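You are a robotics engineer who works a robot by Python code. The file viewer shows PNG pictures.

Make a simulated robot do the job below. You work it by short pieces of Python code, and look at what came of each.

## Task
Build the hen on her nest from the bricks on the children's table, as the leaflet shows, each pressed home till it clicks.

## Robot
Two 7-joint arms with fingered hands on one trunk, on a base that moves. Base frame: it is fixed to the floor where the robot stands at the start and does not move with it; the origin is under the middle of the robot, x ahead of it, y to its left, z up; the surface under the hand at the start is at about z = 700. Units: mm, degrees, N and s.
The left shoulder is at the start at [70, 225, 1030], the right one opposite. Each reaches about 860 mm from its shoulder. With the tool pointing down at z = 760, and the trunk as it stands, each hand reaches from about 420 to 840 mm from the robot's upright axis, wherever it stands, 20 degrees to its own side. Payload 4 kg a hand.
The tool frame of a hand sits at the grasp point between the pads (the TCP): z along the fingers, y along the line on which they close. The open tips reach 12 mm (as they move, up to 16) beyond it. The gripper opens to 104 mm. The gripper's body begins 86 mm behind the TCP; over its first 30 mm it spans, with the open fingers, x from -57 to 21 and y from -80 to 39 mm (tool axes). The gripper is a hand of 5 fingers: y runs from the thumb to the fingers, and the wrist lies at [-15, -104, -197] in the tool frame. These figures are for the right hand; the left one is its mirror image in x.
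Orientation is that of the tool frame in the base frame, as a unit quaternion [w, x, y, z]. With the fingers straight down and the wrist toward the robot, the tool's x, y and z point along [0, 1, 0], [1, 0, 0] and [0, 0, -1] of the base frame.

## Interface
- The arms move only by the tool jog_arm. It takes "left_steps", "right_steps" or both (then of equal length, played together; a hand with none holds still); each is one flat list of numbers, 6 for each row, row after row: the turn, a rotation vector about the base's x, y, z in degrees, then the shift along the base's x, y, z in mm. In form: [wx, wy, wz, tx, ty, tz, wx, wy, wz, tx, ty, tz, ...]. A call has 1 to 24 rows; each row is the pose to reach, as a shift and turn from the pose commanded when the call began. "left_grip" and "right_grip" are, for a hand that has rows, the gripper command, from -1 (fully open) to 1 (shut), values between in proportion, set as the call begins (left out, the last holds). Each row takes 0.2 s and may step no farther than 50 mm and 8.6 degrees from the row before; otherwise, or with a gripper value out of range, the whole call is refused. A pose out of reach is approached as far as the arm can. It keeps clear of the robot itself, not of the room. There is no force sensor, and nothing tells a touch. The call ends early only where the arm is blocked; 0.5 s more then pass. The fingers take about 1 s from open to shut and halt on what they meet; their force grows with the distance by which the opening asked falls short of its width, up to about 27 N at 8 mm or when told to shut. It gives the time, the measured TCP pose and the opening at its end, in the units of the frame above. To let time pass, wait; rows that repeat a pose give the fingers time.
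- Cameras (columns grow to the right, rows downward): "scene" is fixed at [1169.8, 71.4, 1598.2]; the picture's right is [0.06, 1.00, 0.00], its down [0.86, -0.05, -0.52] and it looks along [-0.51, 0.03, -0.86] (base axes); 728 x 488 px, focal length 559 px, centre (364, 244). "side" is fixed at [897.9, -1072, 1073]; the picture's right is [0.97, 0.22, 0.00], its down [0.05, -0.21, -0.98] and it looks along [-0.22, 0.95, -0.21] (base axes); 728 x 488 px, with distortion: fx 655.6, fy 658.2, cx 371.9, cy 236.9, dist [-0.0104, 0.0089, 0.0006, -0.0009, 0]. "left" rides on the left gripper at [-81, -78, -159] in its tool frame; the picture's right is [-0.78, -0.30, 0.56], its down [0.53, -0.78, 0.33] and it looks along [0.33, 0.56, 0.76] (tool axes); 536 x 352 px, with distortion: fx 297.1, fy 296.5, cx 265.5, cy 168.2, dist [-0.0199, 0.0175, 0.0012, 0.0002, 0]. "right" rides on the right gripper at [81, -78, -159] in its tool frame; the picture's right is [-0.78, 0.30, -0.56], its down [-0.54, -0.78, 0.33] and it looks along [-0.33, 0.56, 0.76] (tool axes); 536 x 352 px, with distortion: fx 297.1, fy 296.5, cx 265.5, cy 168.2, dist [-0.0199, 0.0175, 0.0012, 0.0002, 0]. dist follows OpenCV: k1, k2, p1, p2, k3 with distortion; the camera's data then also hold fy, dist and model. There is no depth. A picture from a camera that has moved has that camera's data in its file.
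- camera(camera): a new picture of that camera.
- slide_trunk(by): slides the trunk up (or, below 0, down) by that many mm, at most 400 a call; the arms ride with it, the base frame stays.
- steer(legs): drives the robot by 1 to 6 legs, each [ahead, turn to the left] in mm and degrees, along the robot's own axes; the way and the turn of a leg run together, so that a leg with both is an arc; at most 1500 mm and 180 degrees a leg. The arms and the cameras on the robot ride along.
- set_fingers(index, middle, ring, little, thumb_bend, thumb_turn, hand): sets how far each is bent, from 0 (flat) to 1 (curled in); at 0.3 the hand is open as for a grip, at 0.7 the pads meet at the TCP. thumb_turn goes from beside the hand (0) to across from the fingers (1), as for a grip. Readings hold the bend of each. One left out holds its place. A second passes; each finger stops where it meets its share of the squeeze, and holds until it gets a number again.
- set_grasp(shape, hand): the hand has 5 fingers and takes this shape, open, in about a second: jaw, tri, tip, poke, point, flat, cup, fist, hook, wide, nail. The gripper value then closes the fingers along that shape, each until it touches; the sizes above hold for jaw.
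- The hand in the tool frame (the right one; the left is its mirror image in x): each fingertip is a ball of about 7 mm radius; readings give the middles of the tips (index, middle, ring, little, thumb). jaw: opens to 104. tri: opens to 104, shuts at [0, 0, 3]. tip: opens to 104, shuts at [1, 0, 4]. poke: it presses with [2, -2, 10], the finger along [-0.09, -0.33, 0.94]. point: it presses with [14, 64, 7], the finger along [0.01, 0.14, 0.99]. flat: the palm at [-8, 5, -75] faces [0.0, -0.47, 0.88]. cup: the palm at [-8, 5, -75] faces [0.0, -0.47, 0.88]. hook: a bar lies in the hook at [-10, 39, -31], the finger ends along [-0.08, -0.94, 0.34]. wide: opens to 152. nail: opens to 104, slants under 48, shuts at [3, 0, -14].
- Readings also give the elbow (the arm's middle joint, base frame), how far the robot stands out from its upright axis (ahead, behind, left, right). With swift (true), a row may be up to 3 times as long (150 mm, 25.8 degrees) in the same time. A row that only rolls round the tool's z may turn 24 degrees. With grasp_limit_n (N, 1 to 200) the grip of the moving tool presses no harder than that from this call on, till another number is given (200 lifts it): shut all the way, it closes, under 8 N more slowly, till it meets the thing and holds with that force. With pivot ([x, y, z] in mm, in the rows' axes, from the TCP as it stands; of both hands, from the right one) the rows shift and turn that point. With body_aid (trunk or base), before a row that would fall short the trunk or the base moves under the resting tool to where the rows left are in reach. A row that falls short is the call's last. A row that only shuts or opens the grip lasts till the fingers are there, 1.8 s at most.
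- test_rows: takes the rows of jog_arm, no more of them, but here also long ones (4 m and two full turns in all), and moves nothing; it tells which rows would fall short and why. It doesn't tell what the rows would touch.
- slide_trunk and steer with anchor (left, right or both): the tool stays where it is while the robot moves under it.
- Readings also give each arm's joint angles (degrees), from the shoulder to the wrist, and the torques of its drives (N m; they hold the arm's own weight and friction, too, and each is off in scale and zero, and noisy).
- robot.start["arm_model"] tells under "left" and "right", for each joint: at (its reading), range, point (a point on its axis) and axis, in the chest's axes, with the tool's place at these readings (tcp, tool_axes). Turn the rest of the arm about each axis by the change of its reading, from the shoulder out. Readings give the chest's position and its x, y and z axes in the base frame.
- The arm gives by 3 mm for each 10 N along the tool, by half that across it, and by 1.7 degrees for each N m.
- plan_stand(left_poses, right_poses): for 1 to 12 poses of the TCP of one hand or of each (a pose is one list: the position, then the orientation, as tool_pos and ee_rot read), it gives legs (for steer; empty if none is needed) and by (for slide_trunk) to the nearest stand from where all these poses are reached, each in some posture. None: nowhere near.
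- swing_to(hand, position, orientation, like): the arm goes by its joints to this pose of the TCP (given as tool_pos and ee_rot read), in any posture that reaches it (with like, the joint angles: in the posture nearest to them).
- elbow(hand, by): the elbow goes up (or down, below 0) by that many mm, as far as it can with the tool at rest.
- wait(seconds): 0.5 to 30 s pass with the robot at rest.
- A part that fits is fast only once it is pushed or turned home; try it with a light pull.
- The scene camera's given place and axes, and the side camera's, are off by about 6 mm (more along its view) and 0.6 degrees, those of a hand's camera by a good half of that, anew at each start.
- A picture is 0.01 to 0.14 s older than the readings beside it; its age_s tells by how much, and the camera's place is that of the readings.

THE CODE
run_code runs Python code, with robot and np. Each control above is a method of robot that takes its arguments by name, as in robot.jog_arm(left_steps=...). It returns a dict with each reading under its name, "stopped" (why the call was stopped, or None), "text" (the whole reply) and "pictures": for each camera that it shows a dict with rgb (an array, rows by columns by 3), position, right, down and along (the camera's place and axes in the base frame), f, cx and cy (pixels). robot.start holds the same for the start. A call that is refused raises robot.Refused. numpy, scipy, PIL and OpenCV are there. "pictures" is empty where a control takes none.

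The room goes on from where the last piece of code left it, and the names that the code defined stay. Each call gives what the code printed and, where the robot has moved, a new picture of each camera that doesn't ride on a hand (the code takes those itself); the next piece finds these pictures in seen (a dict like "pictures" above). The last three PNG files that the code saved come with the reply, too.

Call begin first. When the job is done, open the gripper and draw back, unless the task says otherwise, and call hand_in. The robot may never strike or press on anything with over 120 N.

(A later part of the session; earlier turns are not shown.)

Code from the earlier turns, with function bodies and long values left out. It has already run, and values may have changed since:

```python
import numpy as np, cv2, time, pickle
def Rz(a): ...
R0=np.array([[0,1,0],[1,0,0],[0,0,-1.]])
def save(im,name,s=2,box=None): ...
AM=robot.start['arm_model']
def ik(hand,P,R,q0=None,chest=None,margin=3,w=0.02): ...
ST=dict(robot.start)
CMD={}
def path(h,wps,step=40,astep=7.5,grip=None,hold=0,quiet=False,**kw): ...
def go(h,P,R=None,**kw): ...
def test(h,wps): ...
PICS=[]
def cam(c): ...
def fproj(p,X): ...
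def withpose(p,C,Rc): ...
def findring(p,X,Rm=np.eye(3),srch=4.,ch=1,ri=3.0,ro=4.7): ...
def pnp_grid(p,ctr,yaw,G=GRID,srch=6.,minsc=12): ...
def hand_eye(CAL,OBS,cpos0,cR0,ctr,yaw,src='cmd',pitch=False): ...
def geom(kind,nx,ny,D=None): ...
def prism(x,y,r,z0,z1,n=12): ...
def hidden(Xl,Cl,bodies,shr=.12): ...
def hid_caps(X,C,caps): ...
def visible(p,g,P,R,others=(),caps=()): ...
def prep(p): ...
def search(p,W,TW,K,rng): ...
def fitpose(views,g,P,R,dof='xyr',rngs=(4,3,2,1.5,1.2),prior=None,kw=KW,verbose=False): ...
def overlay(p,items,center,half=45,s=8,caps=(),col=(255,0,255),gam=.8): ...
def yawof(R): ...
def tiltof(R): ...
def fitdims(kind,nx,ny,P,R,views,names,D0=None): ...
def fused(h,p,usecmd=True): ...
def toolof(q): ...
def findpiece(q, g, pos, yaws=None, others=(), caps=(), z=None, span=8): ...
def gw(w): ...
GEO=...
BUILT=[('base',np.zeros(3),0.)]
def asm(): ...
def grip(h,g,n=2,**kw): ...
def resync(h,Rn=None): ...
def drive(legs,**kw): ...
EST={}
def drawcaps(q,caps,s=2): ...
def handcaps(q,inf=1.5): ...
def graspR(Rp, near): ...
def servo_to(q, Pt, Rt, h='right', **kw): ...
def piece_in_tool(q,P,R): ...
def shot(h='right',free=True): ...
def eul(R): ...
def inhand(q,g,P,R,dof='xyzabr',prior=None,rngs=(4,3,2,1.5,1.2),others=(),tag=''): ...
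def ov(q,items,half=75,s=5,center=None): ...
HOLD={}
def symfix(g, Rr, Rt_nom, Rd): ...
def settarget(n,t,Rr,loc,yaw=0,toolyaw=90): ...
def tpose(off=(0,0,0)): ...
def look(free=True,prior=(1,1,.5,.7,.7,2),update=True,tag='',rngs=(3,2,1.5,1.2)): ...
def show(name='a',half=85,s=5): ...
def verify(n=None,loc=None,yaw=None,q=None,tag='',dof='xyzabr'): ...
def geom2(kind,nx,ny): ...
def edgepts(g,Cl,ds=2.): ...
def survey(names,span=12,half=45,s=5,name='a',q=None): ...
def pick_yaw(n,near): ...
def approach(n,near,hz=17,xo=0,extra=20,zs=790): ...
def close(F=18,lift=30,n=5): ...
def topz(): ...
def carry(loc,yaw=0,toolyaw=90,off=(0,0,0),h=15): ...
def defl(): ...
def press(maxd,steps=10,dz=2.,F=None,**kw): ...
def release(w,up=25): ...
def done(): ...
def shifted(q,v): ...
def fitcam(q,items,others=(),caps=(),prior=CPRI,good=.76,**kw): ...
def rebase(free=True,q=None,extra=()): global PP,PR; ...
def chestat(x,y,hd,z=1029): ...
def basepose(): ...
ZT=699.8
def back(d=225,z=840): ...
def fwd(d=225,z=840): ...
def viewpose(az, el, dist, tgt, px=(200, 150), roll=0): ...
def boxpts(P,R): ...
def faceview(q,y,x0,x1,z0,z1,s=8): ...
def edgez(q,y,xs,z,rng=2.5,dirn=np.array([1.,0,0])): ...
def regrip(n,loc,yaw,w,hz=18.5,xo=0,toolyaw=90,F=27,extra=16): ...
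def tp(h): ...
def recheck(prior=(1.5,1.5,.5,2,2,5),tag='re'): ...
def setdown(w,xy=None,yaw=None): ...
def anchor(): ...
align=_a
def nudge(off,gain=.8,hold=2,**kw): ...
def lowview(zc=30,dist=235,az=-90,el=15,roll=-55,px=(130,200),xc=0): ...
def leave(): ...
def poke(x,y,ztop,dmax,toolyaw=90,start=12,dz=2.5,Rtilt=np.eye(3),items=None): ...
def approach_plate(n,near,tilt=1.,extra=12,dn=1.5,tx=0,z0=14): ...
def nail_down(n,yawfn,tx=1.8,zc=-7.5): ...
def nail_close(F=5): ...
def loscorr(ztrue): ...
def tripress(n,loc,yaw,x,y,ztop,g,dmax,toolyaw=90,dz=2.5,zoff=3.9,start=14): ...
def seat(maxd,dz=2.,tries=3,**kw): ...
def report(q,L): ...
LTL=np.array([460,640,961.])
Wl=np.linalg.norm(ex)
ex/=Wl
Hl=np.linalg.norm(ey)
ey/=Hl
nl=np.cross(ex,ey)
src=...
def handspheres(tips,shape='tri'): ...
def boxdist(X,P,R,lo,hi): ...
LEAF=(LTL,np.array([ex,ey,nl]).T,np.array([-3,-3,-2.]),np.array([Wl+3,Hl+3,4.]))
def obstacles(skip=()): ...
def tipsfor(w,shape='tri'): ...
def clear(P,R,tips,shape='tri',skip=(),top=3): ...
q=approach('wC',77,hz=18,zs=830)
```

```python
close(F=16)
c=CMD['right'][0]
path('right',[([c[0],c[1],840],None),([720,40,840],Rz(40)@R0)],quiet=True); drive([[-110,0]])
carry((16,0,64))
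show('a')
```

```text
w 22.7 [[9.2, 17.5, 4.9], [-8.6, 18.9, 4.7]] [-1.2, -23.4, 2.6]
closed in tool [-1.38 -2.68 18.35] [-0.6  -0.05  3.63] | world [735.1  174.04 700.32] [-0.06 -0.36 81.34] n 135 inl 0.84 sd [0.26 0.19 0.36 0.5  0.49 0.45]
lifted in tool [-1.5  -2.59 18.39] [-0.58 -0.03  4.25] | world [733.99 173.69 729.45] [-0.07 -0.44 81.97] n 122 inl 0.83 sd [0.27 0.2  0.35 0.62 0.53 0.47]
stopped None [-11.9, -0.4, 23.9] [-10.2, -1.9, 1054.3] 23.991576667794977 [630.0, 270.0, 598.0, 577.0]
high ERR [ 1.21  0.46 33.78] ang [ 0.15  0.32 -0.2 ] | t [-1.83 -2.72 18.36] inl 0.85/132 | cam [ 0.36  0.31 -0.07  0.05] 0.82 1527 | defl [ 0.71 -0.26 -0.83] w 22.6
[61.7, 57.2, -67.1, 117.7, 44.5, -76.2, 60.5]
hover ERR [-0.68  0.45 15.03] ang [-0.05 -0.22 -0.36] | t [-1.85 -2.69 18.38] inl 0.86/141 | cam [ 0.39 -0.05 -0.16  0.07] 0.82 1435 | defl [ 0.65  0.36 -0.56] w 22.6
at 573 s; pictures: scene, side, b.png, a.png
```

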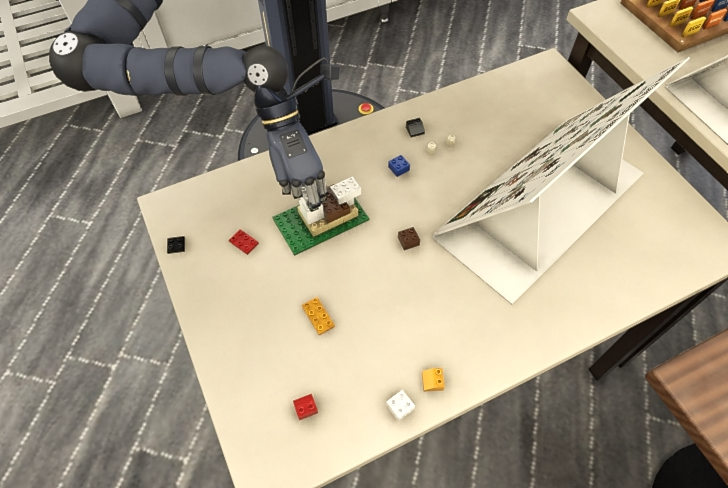

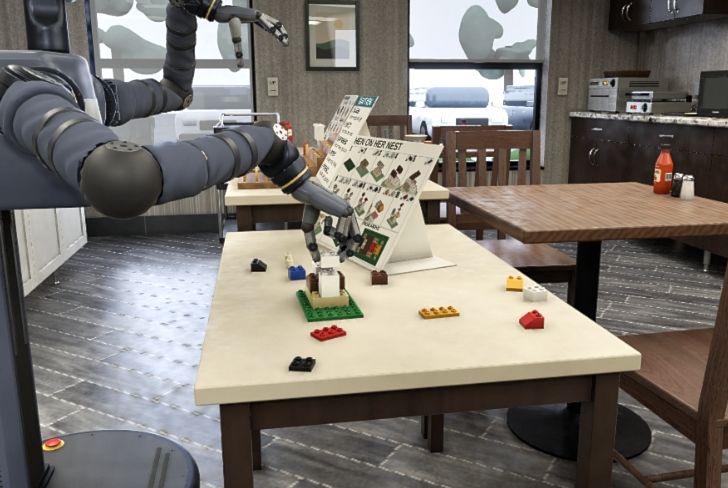

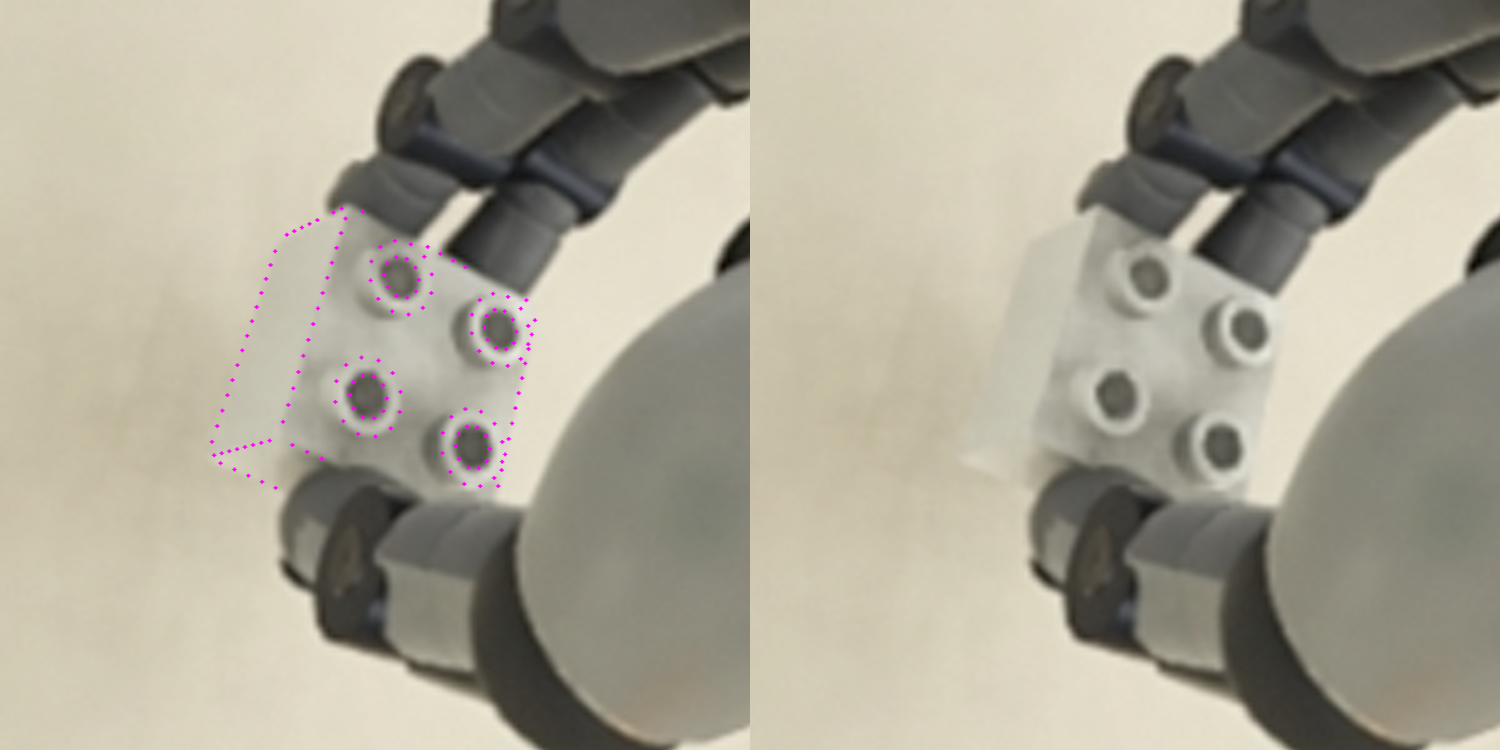

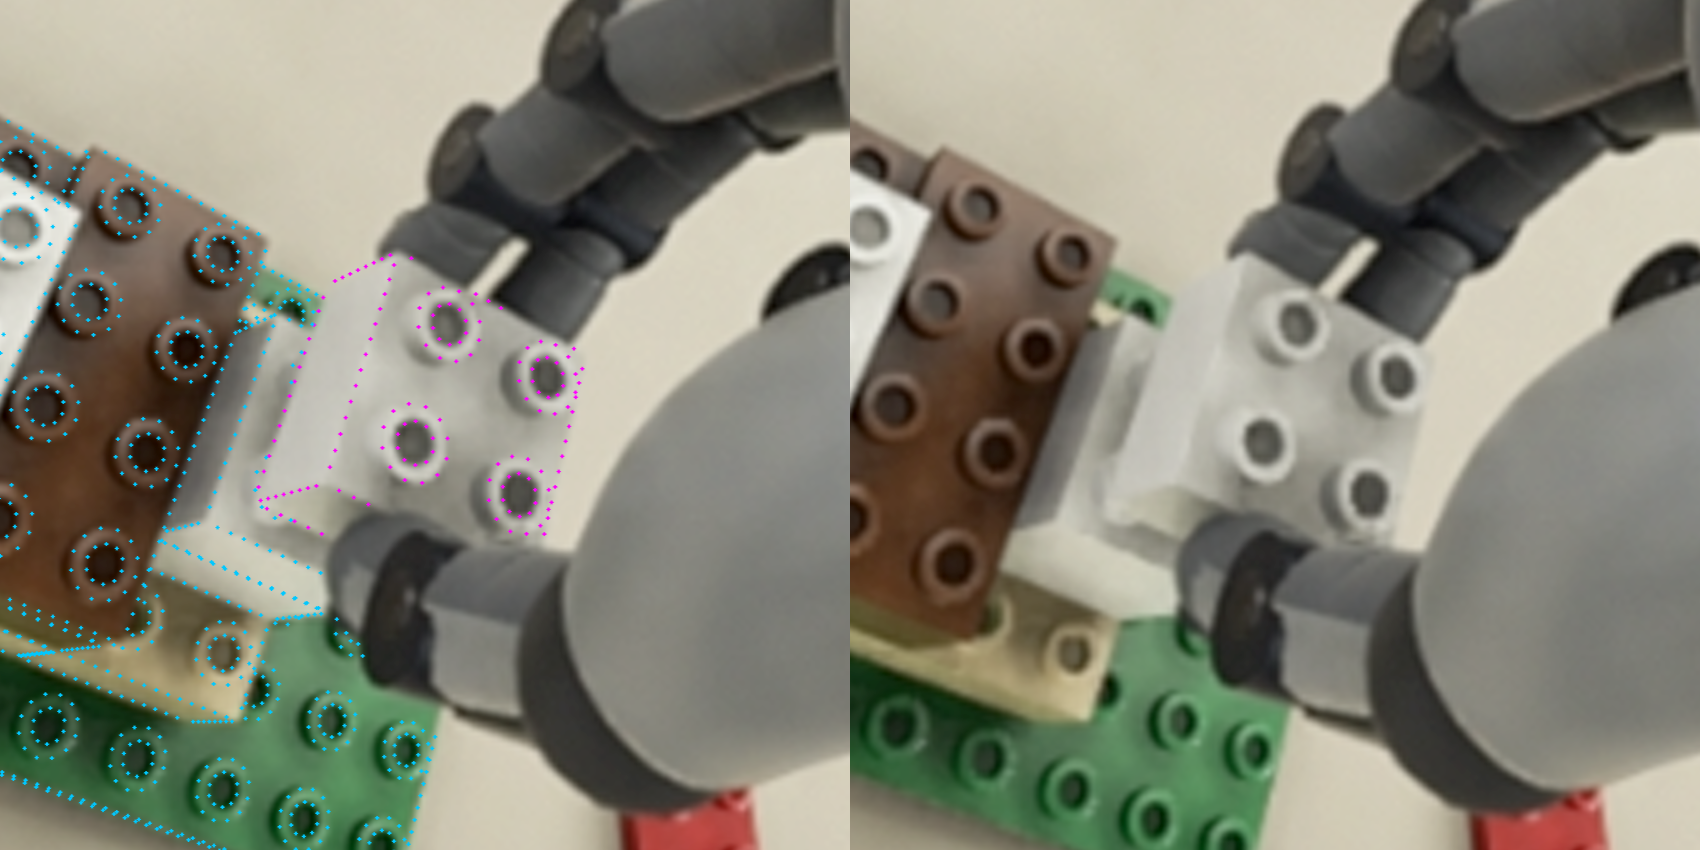

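```python
align([0,0,5.5])
ok=seat(11); print(ok)
show('b')
if ok: release(50)
```

```text
al ERR [0.06 0.06 4.81] ang [ 0.1   0.07 -0.01] | t [-1.82 -2.77 18.32] inl 0.85/145 | cam [ 0.14 -0.02 -0.38  0.11] 0.8 1367 | defl [ 0.55  0.17 -0.96] w 22.6
pr ERR [-0.45  0.11  4.02] ang [0.21 0.25 0.29] | t [-1.85 -2.68 18.29] inl 0.81/148 | cam [-1.01 -0.11 -0.54  0.06] 0.79 1381 | defl [0.27 0.63 0.21] w 22.6
pr ERR [-0.41  0.31  3.52] ang [ 0.24 -0.15  0.4 ] | t [-2.21 -2.68 18.15] inl 0.84/142 | cam [ 0.74  0.28 -0.62 -0.06] 0.8 1363 | defl [0.31 1.01 1.58] w 22.7
pr ERR [-0.41  0.35  3.22] ang [ 0.32 -0.18  0.52] | t [-2.32 -2.64 18.2 ] inl 0.84/143 | cam [ 0.74  0.24 -0.54 -0.05] 0.81 1350 | defl [0.25 1.11 3.33] w 22.7
pr ERR [-0.24  0.35  2.89] ang [ 0.39 -0.17  0.44] | t [-2.39 -2.57 18.17] inl 0.87/145 | cam [-1.02 -0.33 -0.06 -0.03] 0.79 1369 | defl [0.19 0.95 4.98] w 23.3
pr ERR [-0.91  0.54  1.7 ] ang [ 0.48 -0.16  1.49] | t [-2.28 -2.55 18.23] inl 0.59/145 | cam [-1.33 -0.52  0.61 -0.03] 0.79 1352 | defl [0.09 1.53 5.85] w 23.2
pr ERR [-0.38  0.54  0.24] ang [ 0.79 -0.31  0.83] | t [-2.44 -2.5  18.  ] inl 0.69/146 | cam [-1.74  0.54  0.59 -0.06] 0.78 1358 | defl [0.21 1.19 6.16] w 23.3
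pr ERR [ 0.14  0.64 -0.43] ang [0.83 0.14 0.37] | t [-2.69 -2.41 18.06] inl 0.78/139 | cam [-1.62  0.13  0.1  -0.07] 0.79 1356 | defl [0.33 0.93 7.56] w 23.3
pr ERR [ 0.31  0.72 -0.65] ang [0.79 0.26 0.69] | t [-3.01 -2.44 18.13] inl 0.79/139 | cam [-1.83 -0.89 -0.36 -0.17] 0.78 1373 | defl [0.36 1.11 9.42] w 23.2
pr ERR [ 0.64  0.89 -1.16] ang [0.74 0.08 0.46] | t [-3.1  -2.46 18.15] inl 0.82/122 | cam [-1.91 -0.28 -0.29 -0.09] 0.78 1365 | defl [ 0.67  1.02 10.92] w 24.0
pr ERR [ 0.72  0.88 -1.3 ] ang [0.73 0.08 0.38] | t [-3.15 -2.54 18.15] inl 0.84/122 | cam [-0.46  0.57  0.57 -0.13] 0.78 1358 | defl [ 0.78  1.03 12.78] w 24.3
True
 wC 6dof [-0.    0.01  0.38] [ 0.17 -0.71  0.  ] inl 0.87 | z only 0.01 inl 0.85 | cam [ 0.61 -0.16  0.33 -0.22] 0.8
at 582 s; pictures: scene, side, b.png, a.png
```

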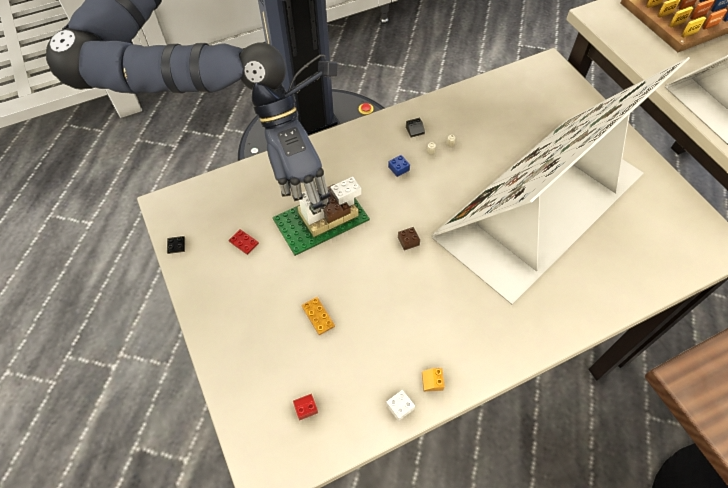

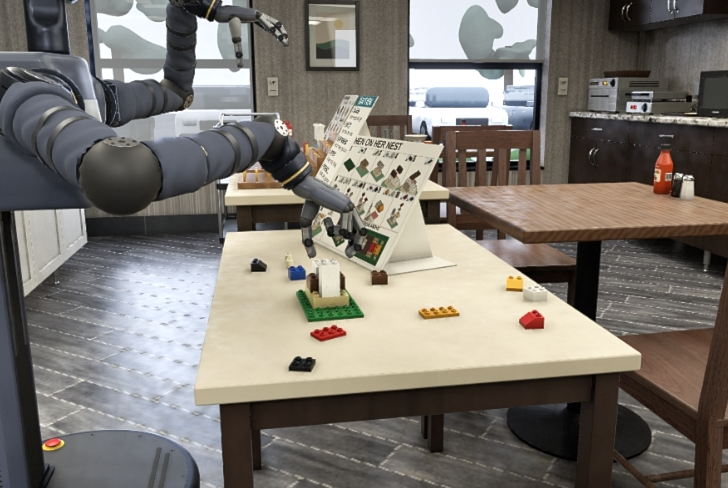

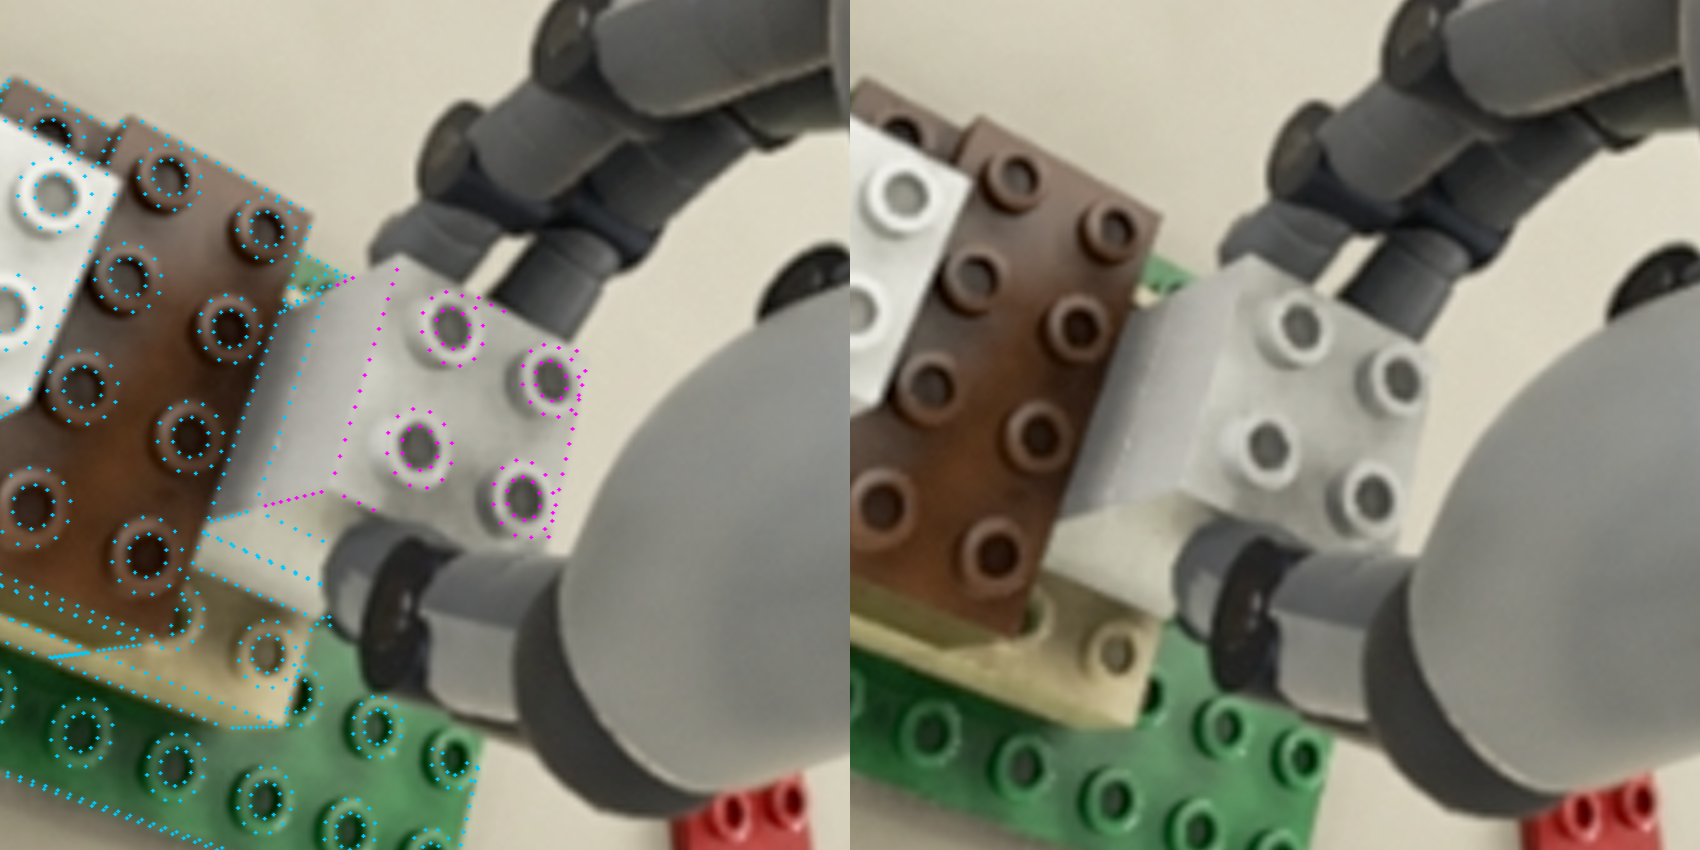

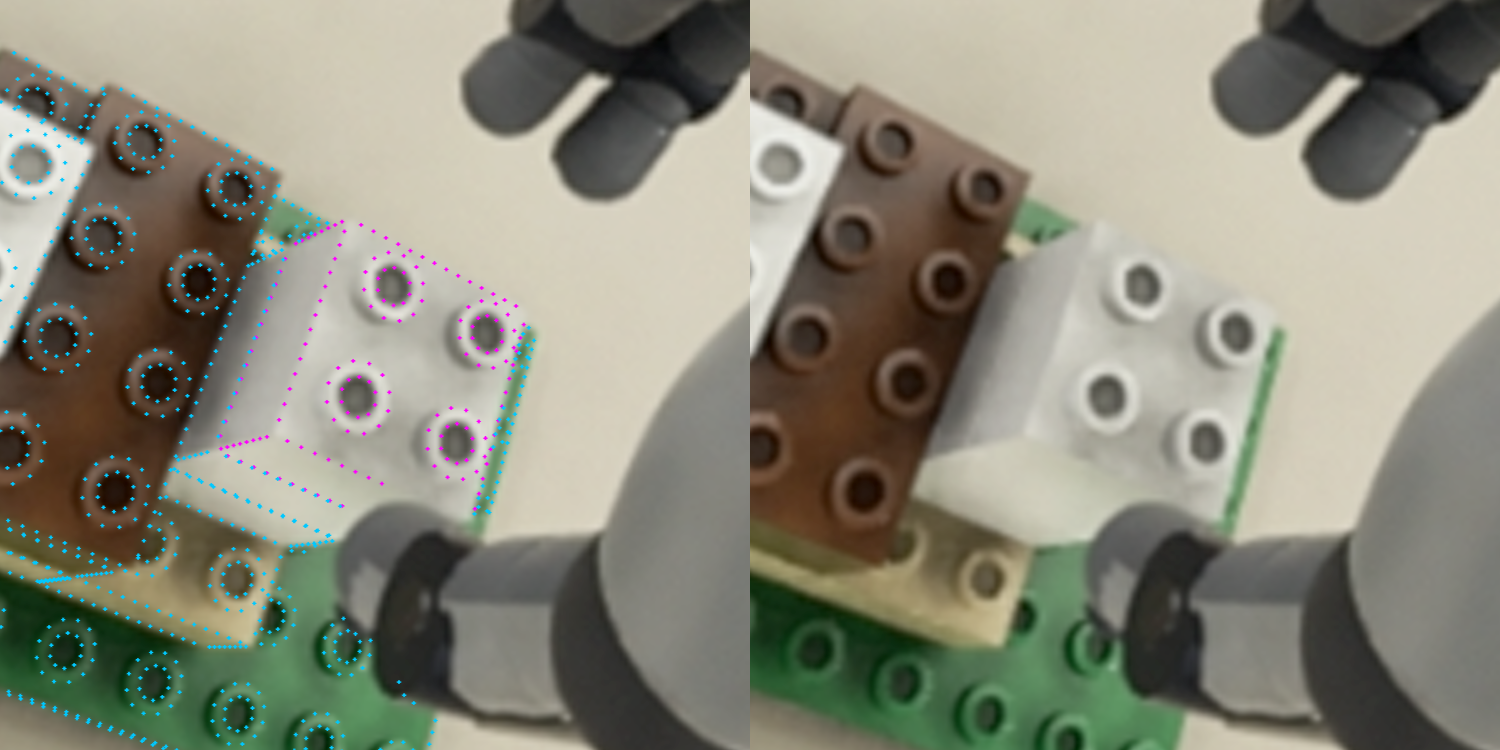

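```python
done(); rebase()
c=CMD['right'][0]
go('right',[c[0],c[1],850],quiet=True)
for z in(850,790,745):
    print(z,clear(np.array([623,177,z]),Rz(18.2)@R0,tipsfor(50),skip=['b22']))
q=approach('b22',18,hz=18,zs=850,tx=2.5,extra=16)
print(ST['right_joint angles'],ST['right_elbow'])
save(np.hstack([ov(q,[(GEO['b22'],HOLD['P'],HOLD['R'])]),overlay(q,[],HOLD['P']+[0,0,10],75,5)]),'a',1)
```

```text
plate [563.3  15.2 699.2] -63.07 0.82 [ 0.46 -0.18  0.35  0.06 -0.   -0.22]
850 [(63.4, 'leaflet', 'f0'), (112.8, 'w23', 'thumb'), (131.7, 'b13B', 'thumb')]
790 [(39.6, 'leaflet', 'f0'), (79.2, 'table', 'f0'), (84.7, 'w23', 'thumb')]
745 [(26.9, 'leaflet', 'f0'), (34.2, 'table', 'f0'), (63.9, 'base', 'thumb')]
hover [622.39 177.43 699.8 ] 18.12132217122316 0.8121546961325967 [66.3, 24.9, -74.1, 84.1, 35.1, -75.8, 65.0]
low in tool [ 1.58 -0.33 21.28] [-0.01  0.03 -0.02] | world [622.63 176.82 699.8 ] [-0.   0.  18.1] n 185 inl 0.82 sd [0.08 0.08 0.38]
at in tool [ 3.28  0.02 18.3 ] [-0.01 -0.02  0.23] | world [622.05 177.47 699.8 ] [-0.    0.   18.36] n 187 inl 0.73 sd [0.08 0.08 0.37]
[64.9, 24.5, -76.2, 82.2, 33.6, -72.6, 66.4] [445.9, -172.8, 927.3]
at 588 s; pictures: scene, side, a.png
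```

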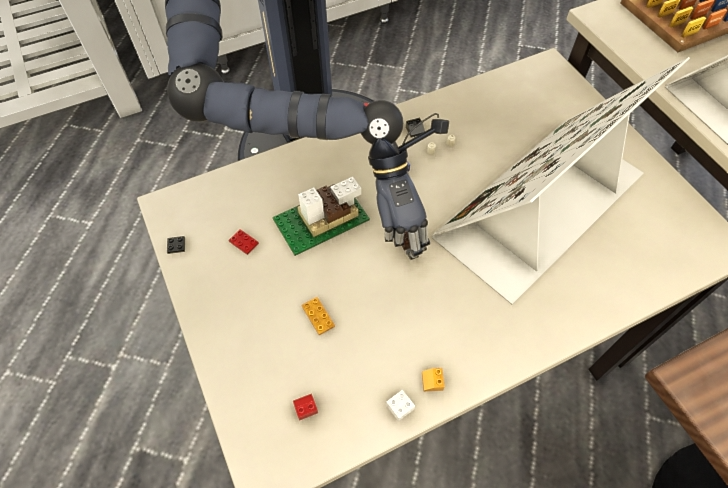

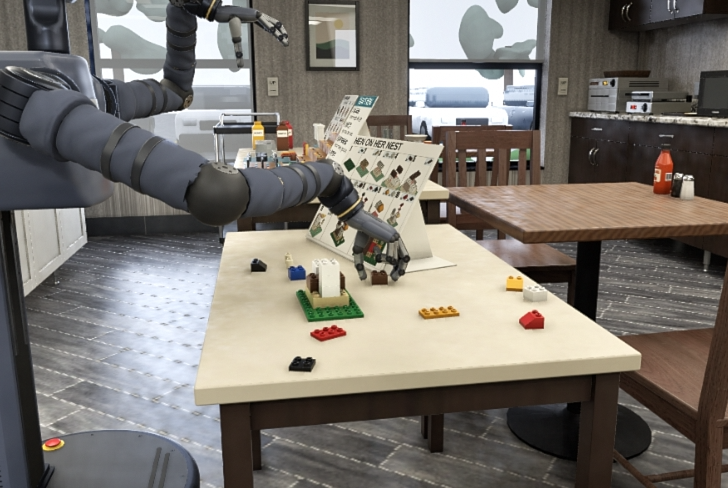

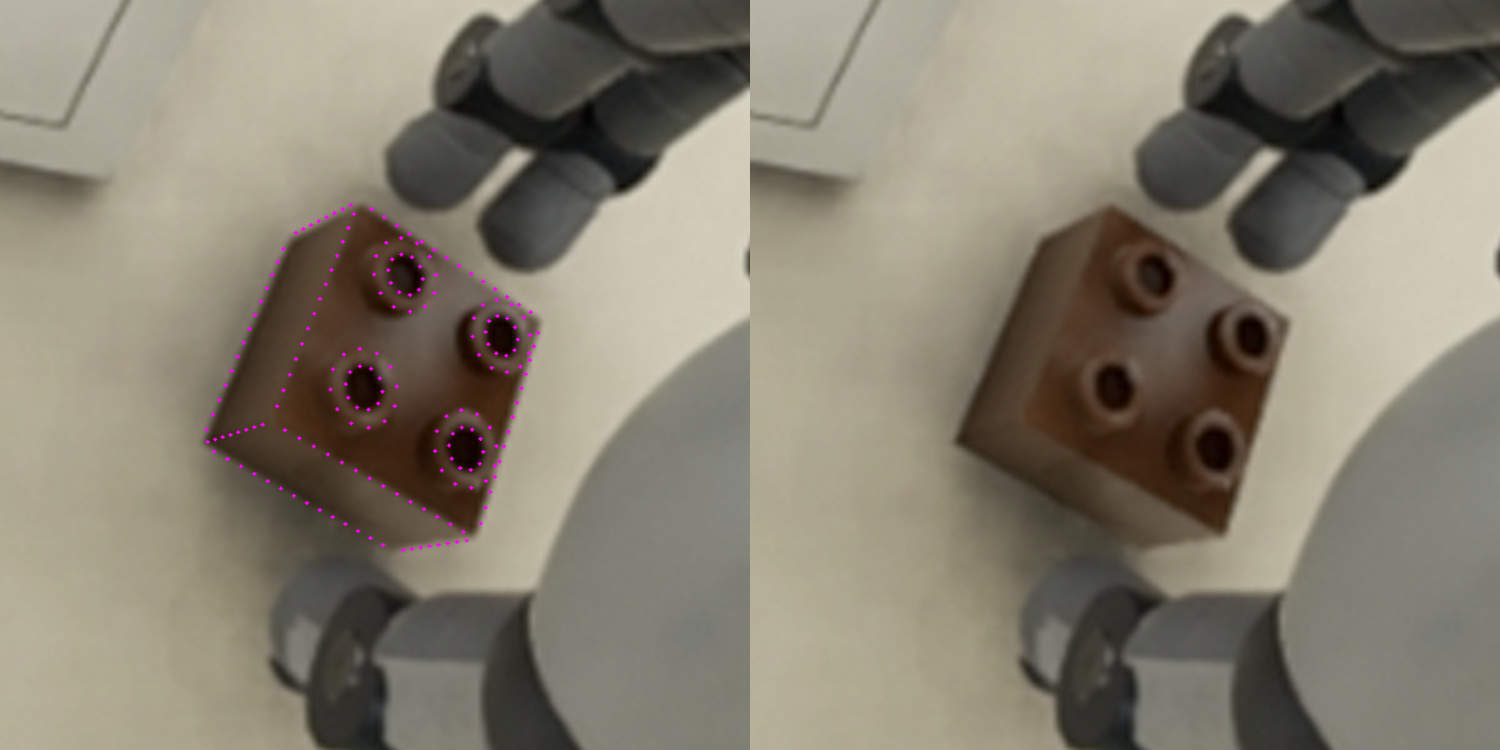

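```python
close(F=16)
carry((-64,0,64))
show('a')
```

```text
w 25.7 [[8.0, 18.4, 3.9], [-9.3, 18.6, 3.5]] [0.3, -22.5, 3.4]
closed in tool [ 3.05 -1.26 18.72] [ 0.36  0.28 -0.04] | world [620.89 176.54 699.55] [ 0.27  0.41 18.09] n 155 inl 0.79 sd [0.27 0.18 0.36 0.47 0.5  0.43]
lifted in tool [ 3.13 -1.14 18.99] [ 0.87  0.36 -0.09] | world [620.27 178.37 729.45] [ 0.73  0.63 18.04] n 154 inl 0.75 sd [0.28 0.18 0.35 0.5  0.59 0.4 ]
high ERR [ 0.7 -1.1 34.2] ang [-0.02 -0.62  0.71] | t [ 2.68 -1.31 18.85] inl 0.83/155 | cam [-0.81 -0.02  0.52 -0.  ] 0.85 1130 | defl [-0.77 -0.42 -0.42] w 25.8
[64.0, 46.4, -70.3, 118.1, 40.7, -82.4, 64.7]
hover ERR [-0.94  0.7  15.32] ang [-0.1  -0.22  0.03] | t [ 2.55 -1.31 18.83] inl 0.90/156 | cam [-1.   -0.21  0.32  0.06] 0.82 963 | defl [-0.72  0.5   0.04] w 25.8
at 595 s; pictures: scene, side, b.png, a.png
```

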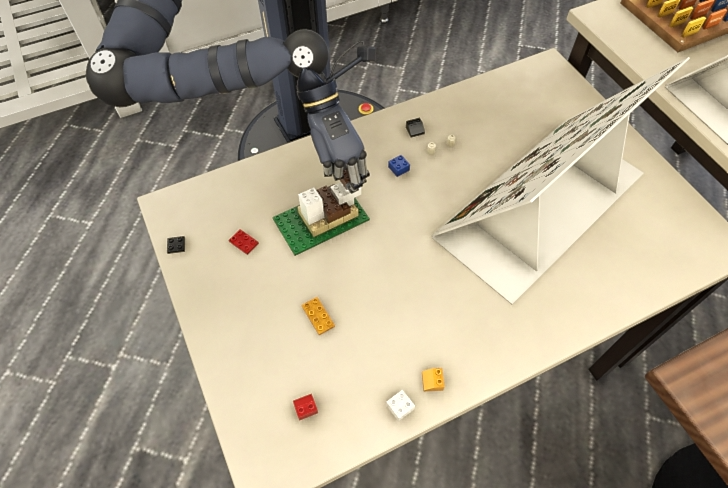

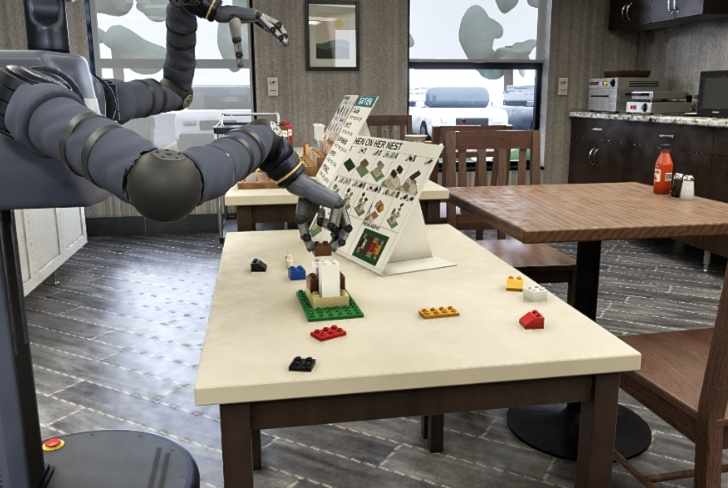

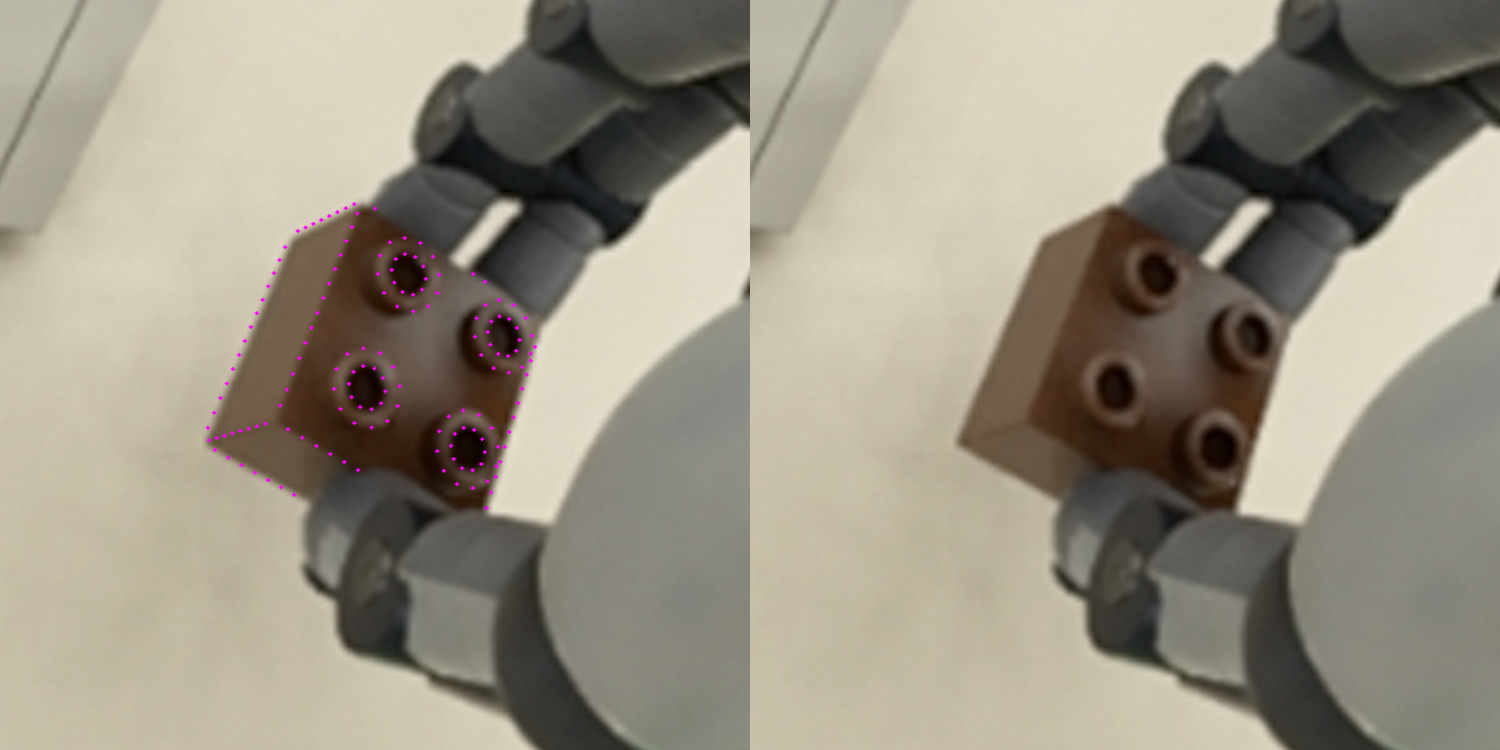

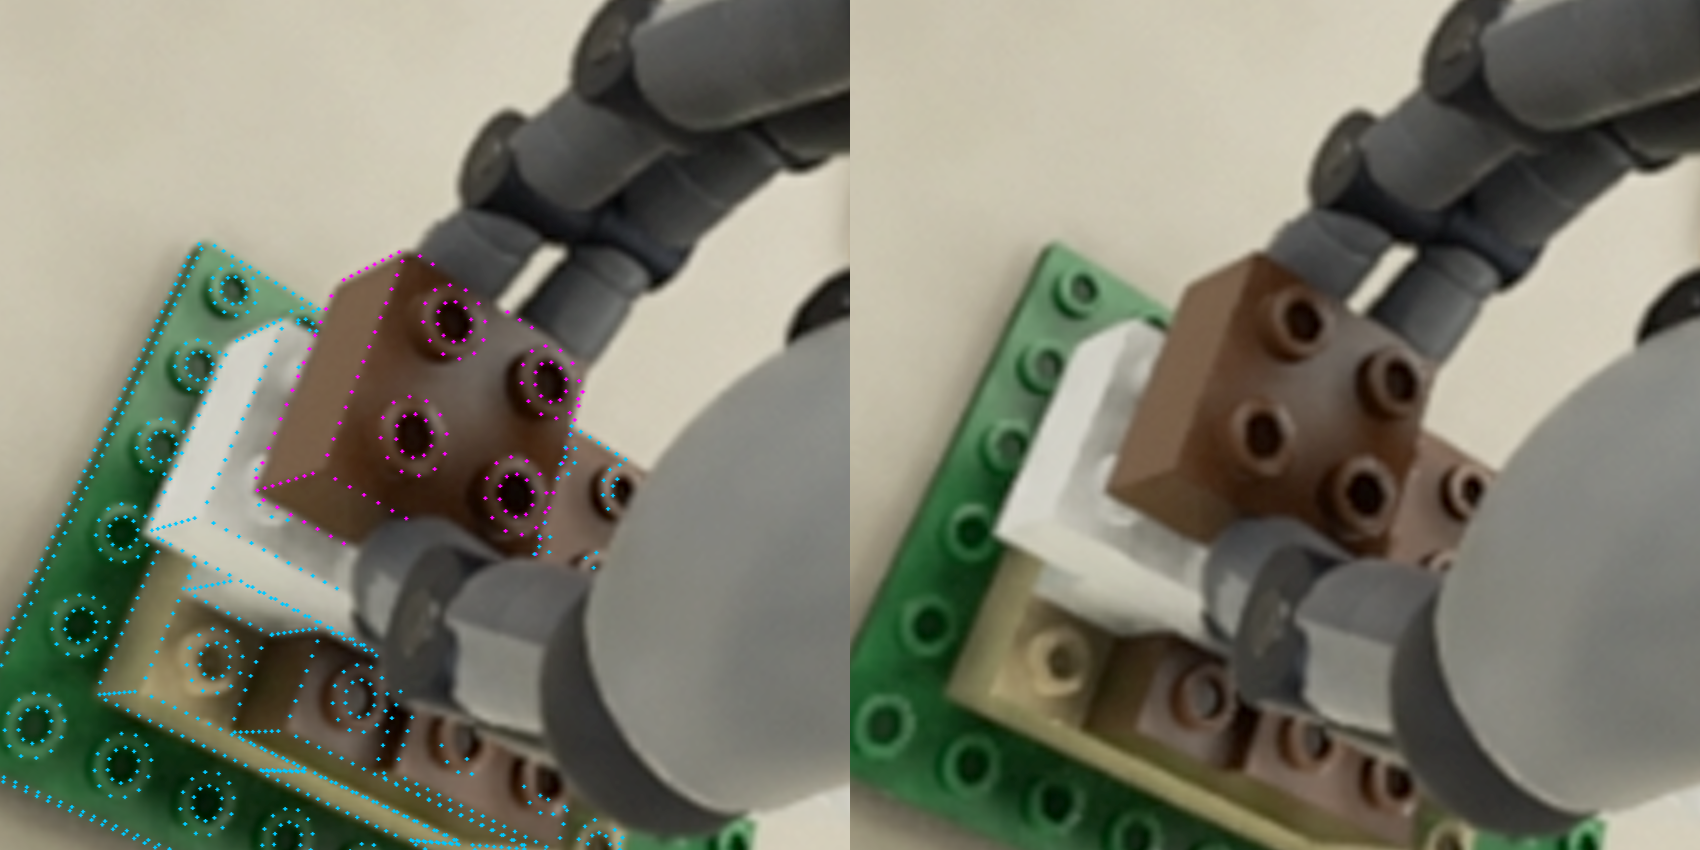

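```python
align([0,0,5.5])
ok=seat(9.5); print(ok)
show('b')
if ok: release(50)
```

```text
al ERR [ 0.68 -0.47  5.7 ] ang [ 0.23 -0.04 -0.12] | t [ 2.49 -1.36 18.76] inl 0.90/158 | cam [-1.08 -0.85 -0.79  0.06] 0.81 932 | defl [-0.93 -0.52 -0.18] w 25.8
al ERR [0.33 0.99 5.39] ang [ 0.2   0.01 -0.12] | t [ 2.49 -1.34 18.79] inl 0.88/156 | cam [-0.73 -0.23  0.13  0.04] 0.84 951 | defl [-0.25 -0.34 -0.12] w 25.8
al ERR [-0.66 -0.45  5.58] ang [-0.33  0.09  0.12] | t [ 2.66 -1.27 18.82] inl 0.82/154 | cam [-1.14 -0.07 -0.54  0.06] 0.82 929 | defl [-0.95 -0.03 -0.19] w 25.8
pr ERR [-0.14 -1.46  4.66] ang [0.   0.09 0.11] | t [ 2.61 -1.27 18.81] inl 0.82/156 | cam [-1.11  0.38 -0.69  0.06] 0.8 936 | defl [-1.71 -0.98  0.88] w 25.8
pr ERR [ 0.1  -1.38  4.04] ang [0.24 0.05 0.02] | t [ 2.32 -1.43 18.83] inl 0.89/154 | cam [-0.82  0.14 -0.72  0.07] 0.79 945 | defl [-1.58 -0.85  2.27] w 25.8
on the stud tops, again
re ERR [ 0.48 -0.38  5.53] ang [-0.2  -0.08  0.08] | t [ 2.34 -1.63 18.79] inl 0.90/157 | cam [-1.14  0.22 -0.38  0.05] 0.8 925 | defl [-1.07 -1.13  0.65] w 25.8
pr ERR [-0.4  -0.37  3.82] ang [-0.02 -0.11  0.3 ] | t [ 2.41 -1.58 18.74] inl 0.89/152 | cam [-1.7  -0.53 -0.07  0.22] 0.81 927 | defl [-1.5  -0.42  0.89] w 25.8
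pr ERR [-0.16 -0.28  3.14] ang [-0.14 -0.17  0.13] | t [ 2.22 -1.61 18.74] inl 0.91/148 | cam [-1.94 -0.6   0.07  0.22] 0.83 916 | defl [-1.39 -0.42  2.22] w 25.8
pr ERR [ 0.02 -0.2   2.86] ang [ 0.   -0.29  0.17] | t [ 1.96 -1.53 18.66] inl 0.87/149 | cam [-2.37 -0.24 -0.26  0.24] 0.81 920 | defl [-1.46 -0.36  3.86] w 25.9
pr ERR [ 0.09 -0.16  2.49] ang [ 0.17 -0.15  0.21] | t [ 1.8  -1.4  18.61] inl 0.90/143 | cam [-2.12 -0.7  -0.36  0.35] 0.81 929 | defl [-1.59 -0.36  5.44] w 26.4
pr ERR [ 0.1   0.02 -0.52] ang [ 0.32 -0.14  0.3 ] | t [ 1.75 -1.4  18.69] inl 0.94/154 | cam [-1.17 -0.59 -0.26  0.19] 0.81 932 | defl [-1.45 -0.23  4.51] w 26.5
pr ERR [ 0.2  0.1 -0.8] ang [ 0.34 -0.06  0.35] | t [ 1.61 -1.28 18.66] inl 0.92/145 | cam [-1.12 -0.52 -0.35  0.3 ] 0.82 915 | defl [-1.53 -0.22  6.2 ] w 26.0
pr ERR [ 0.35  0.21 -1.  ] ang [ 0.46 -0.09  0.36] | t [ 1.44 -1.15 18.57] inl 0.88/132 | cam [-1.92 -0.59 -0.32  0.14] 0.81 911 | defl [-1.59 -0.25  7.9 ] w 26.3
pr ERR [ 0.37  0.32 -1.2 ] ang [ 0.54 -0.28  0.33] | t [ 1.32 -1.2  18.6 ] inl 0.92/130 | cam [-1.86 -0.6  -0.29  0.13] 0.81 921 | defl [-1.5  -0.1   9.73] w 26.4
True
 b22 6dof [ 0.47  0.36 -1.65] [ 0.28 -0.51  0.5 ] inl 0.92 | z only -1.02 inl 0.90 | cam [-0.78 -0.68 -0.13 -0.05] 0.82
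at 606 s; pictures: scene, side, b.png, a.png
```

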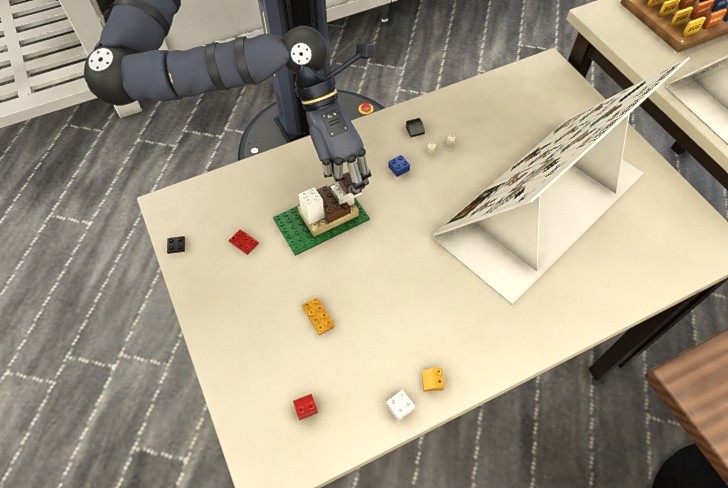

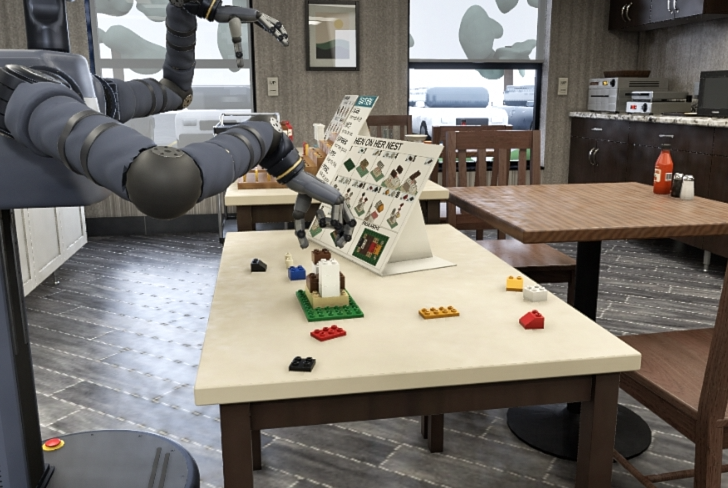

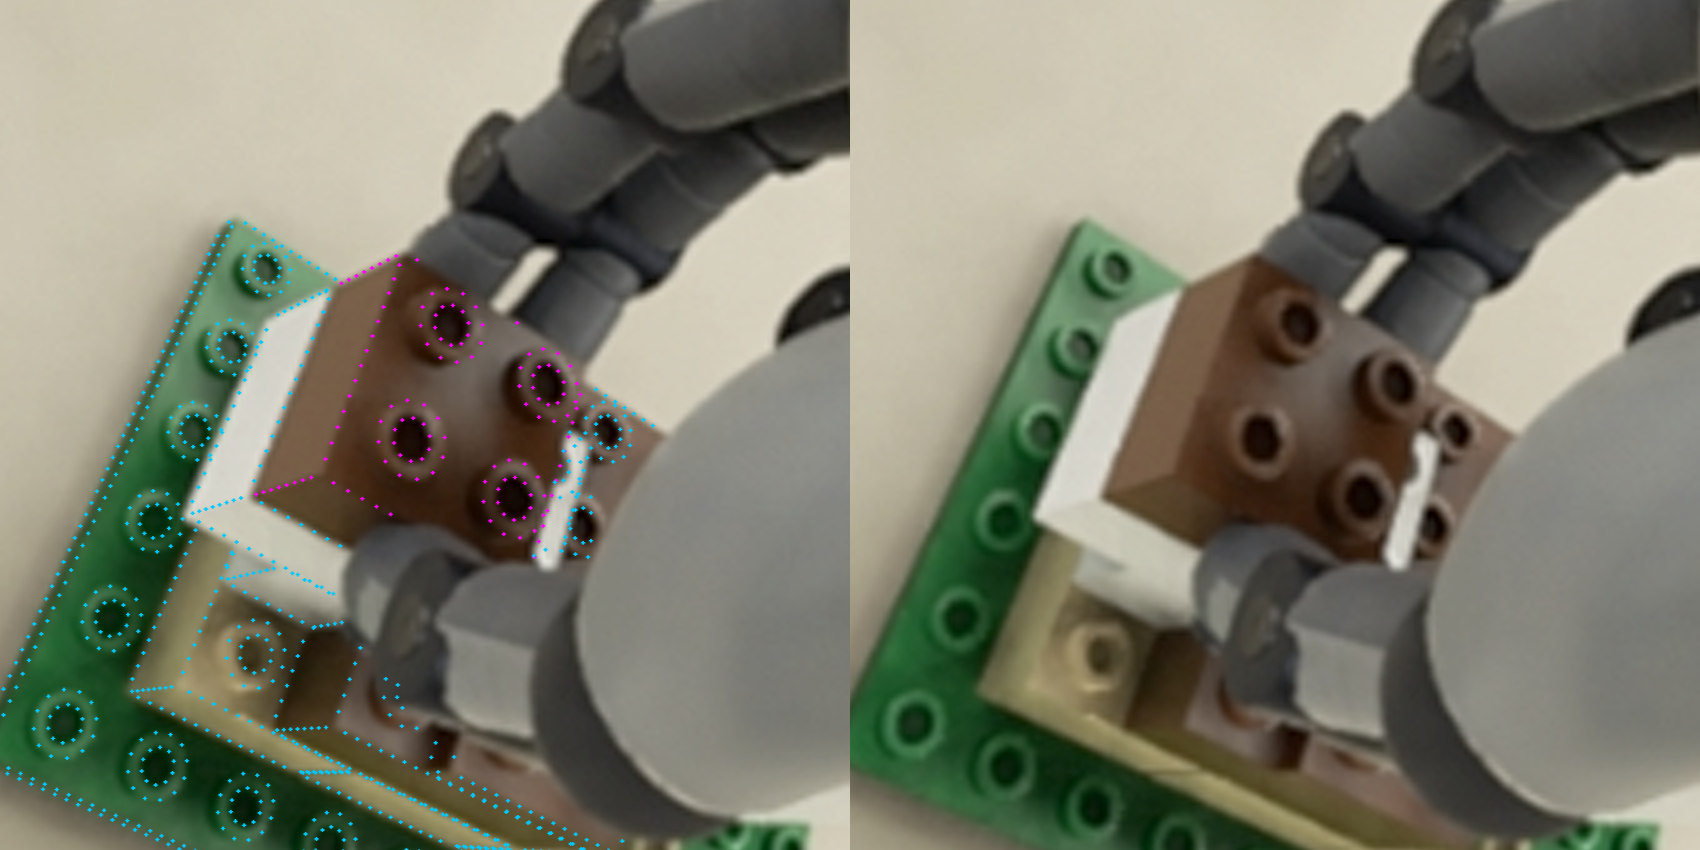

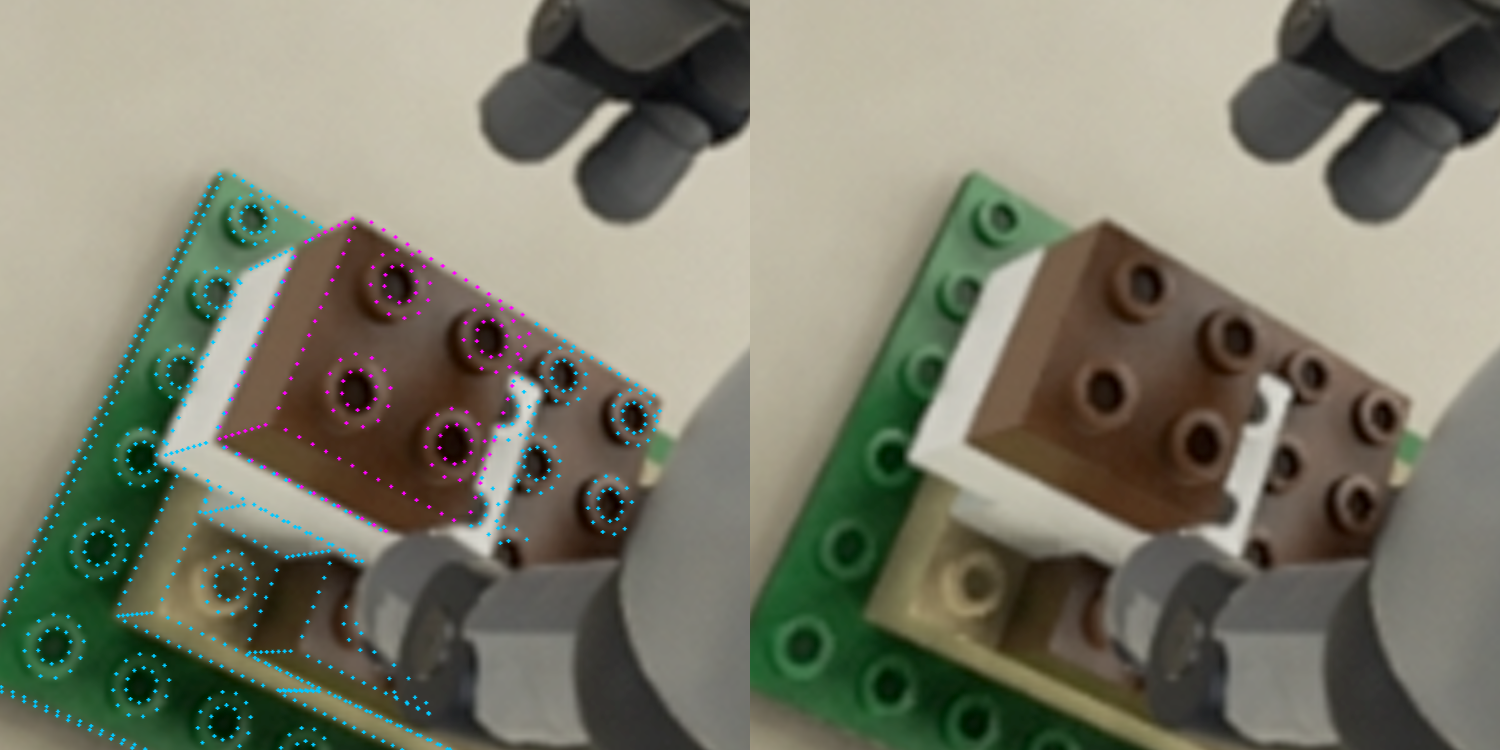

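```python
done(); rebase()
Pv,Rv=viewpose(-90,15,235,[-20,0,50],(130,200),-55)
print(Pv,clear(Pv,Rv,tipsfor(5),top=4))
c=CMD['right'][0]; go('right',[c[0],c[1],850],quiet=True); grip('right',.95,n=4)
q=lowview(zc=50,xc=-20)
im=faceview(q,-16,-95,60,0,110,s=8); save(im,'a',1); save(q,'b',2)
```

```text
plate [563.84  15.92 699.2 ] -62.99 0.82 [-0.47 -0.69  0.19  0.16  0.02 -0.07]
[544.1  -40.89 815.93] [(30.9, 'wC', 'f0'), (44.6, 'wB', 'thumb'), (60.4, 'w24', 'thumb'), (64.0, 'bplate', 'thumb')]
{'n': 1595, 'inl': 0.69, 'd': array([ 1.17, -0.56, -0.57,  0.2 ,  0.06,  0.11]), 'sd': array([0.14, 0.08, 0.07, 0.04, 0.06, 0.07])}
at 614 s; pictures: scene, side, a.png, b.png
```

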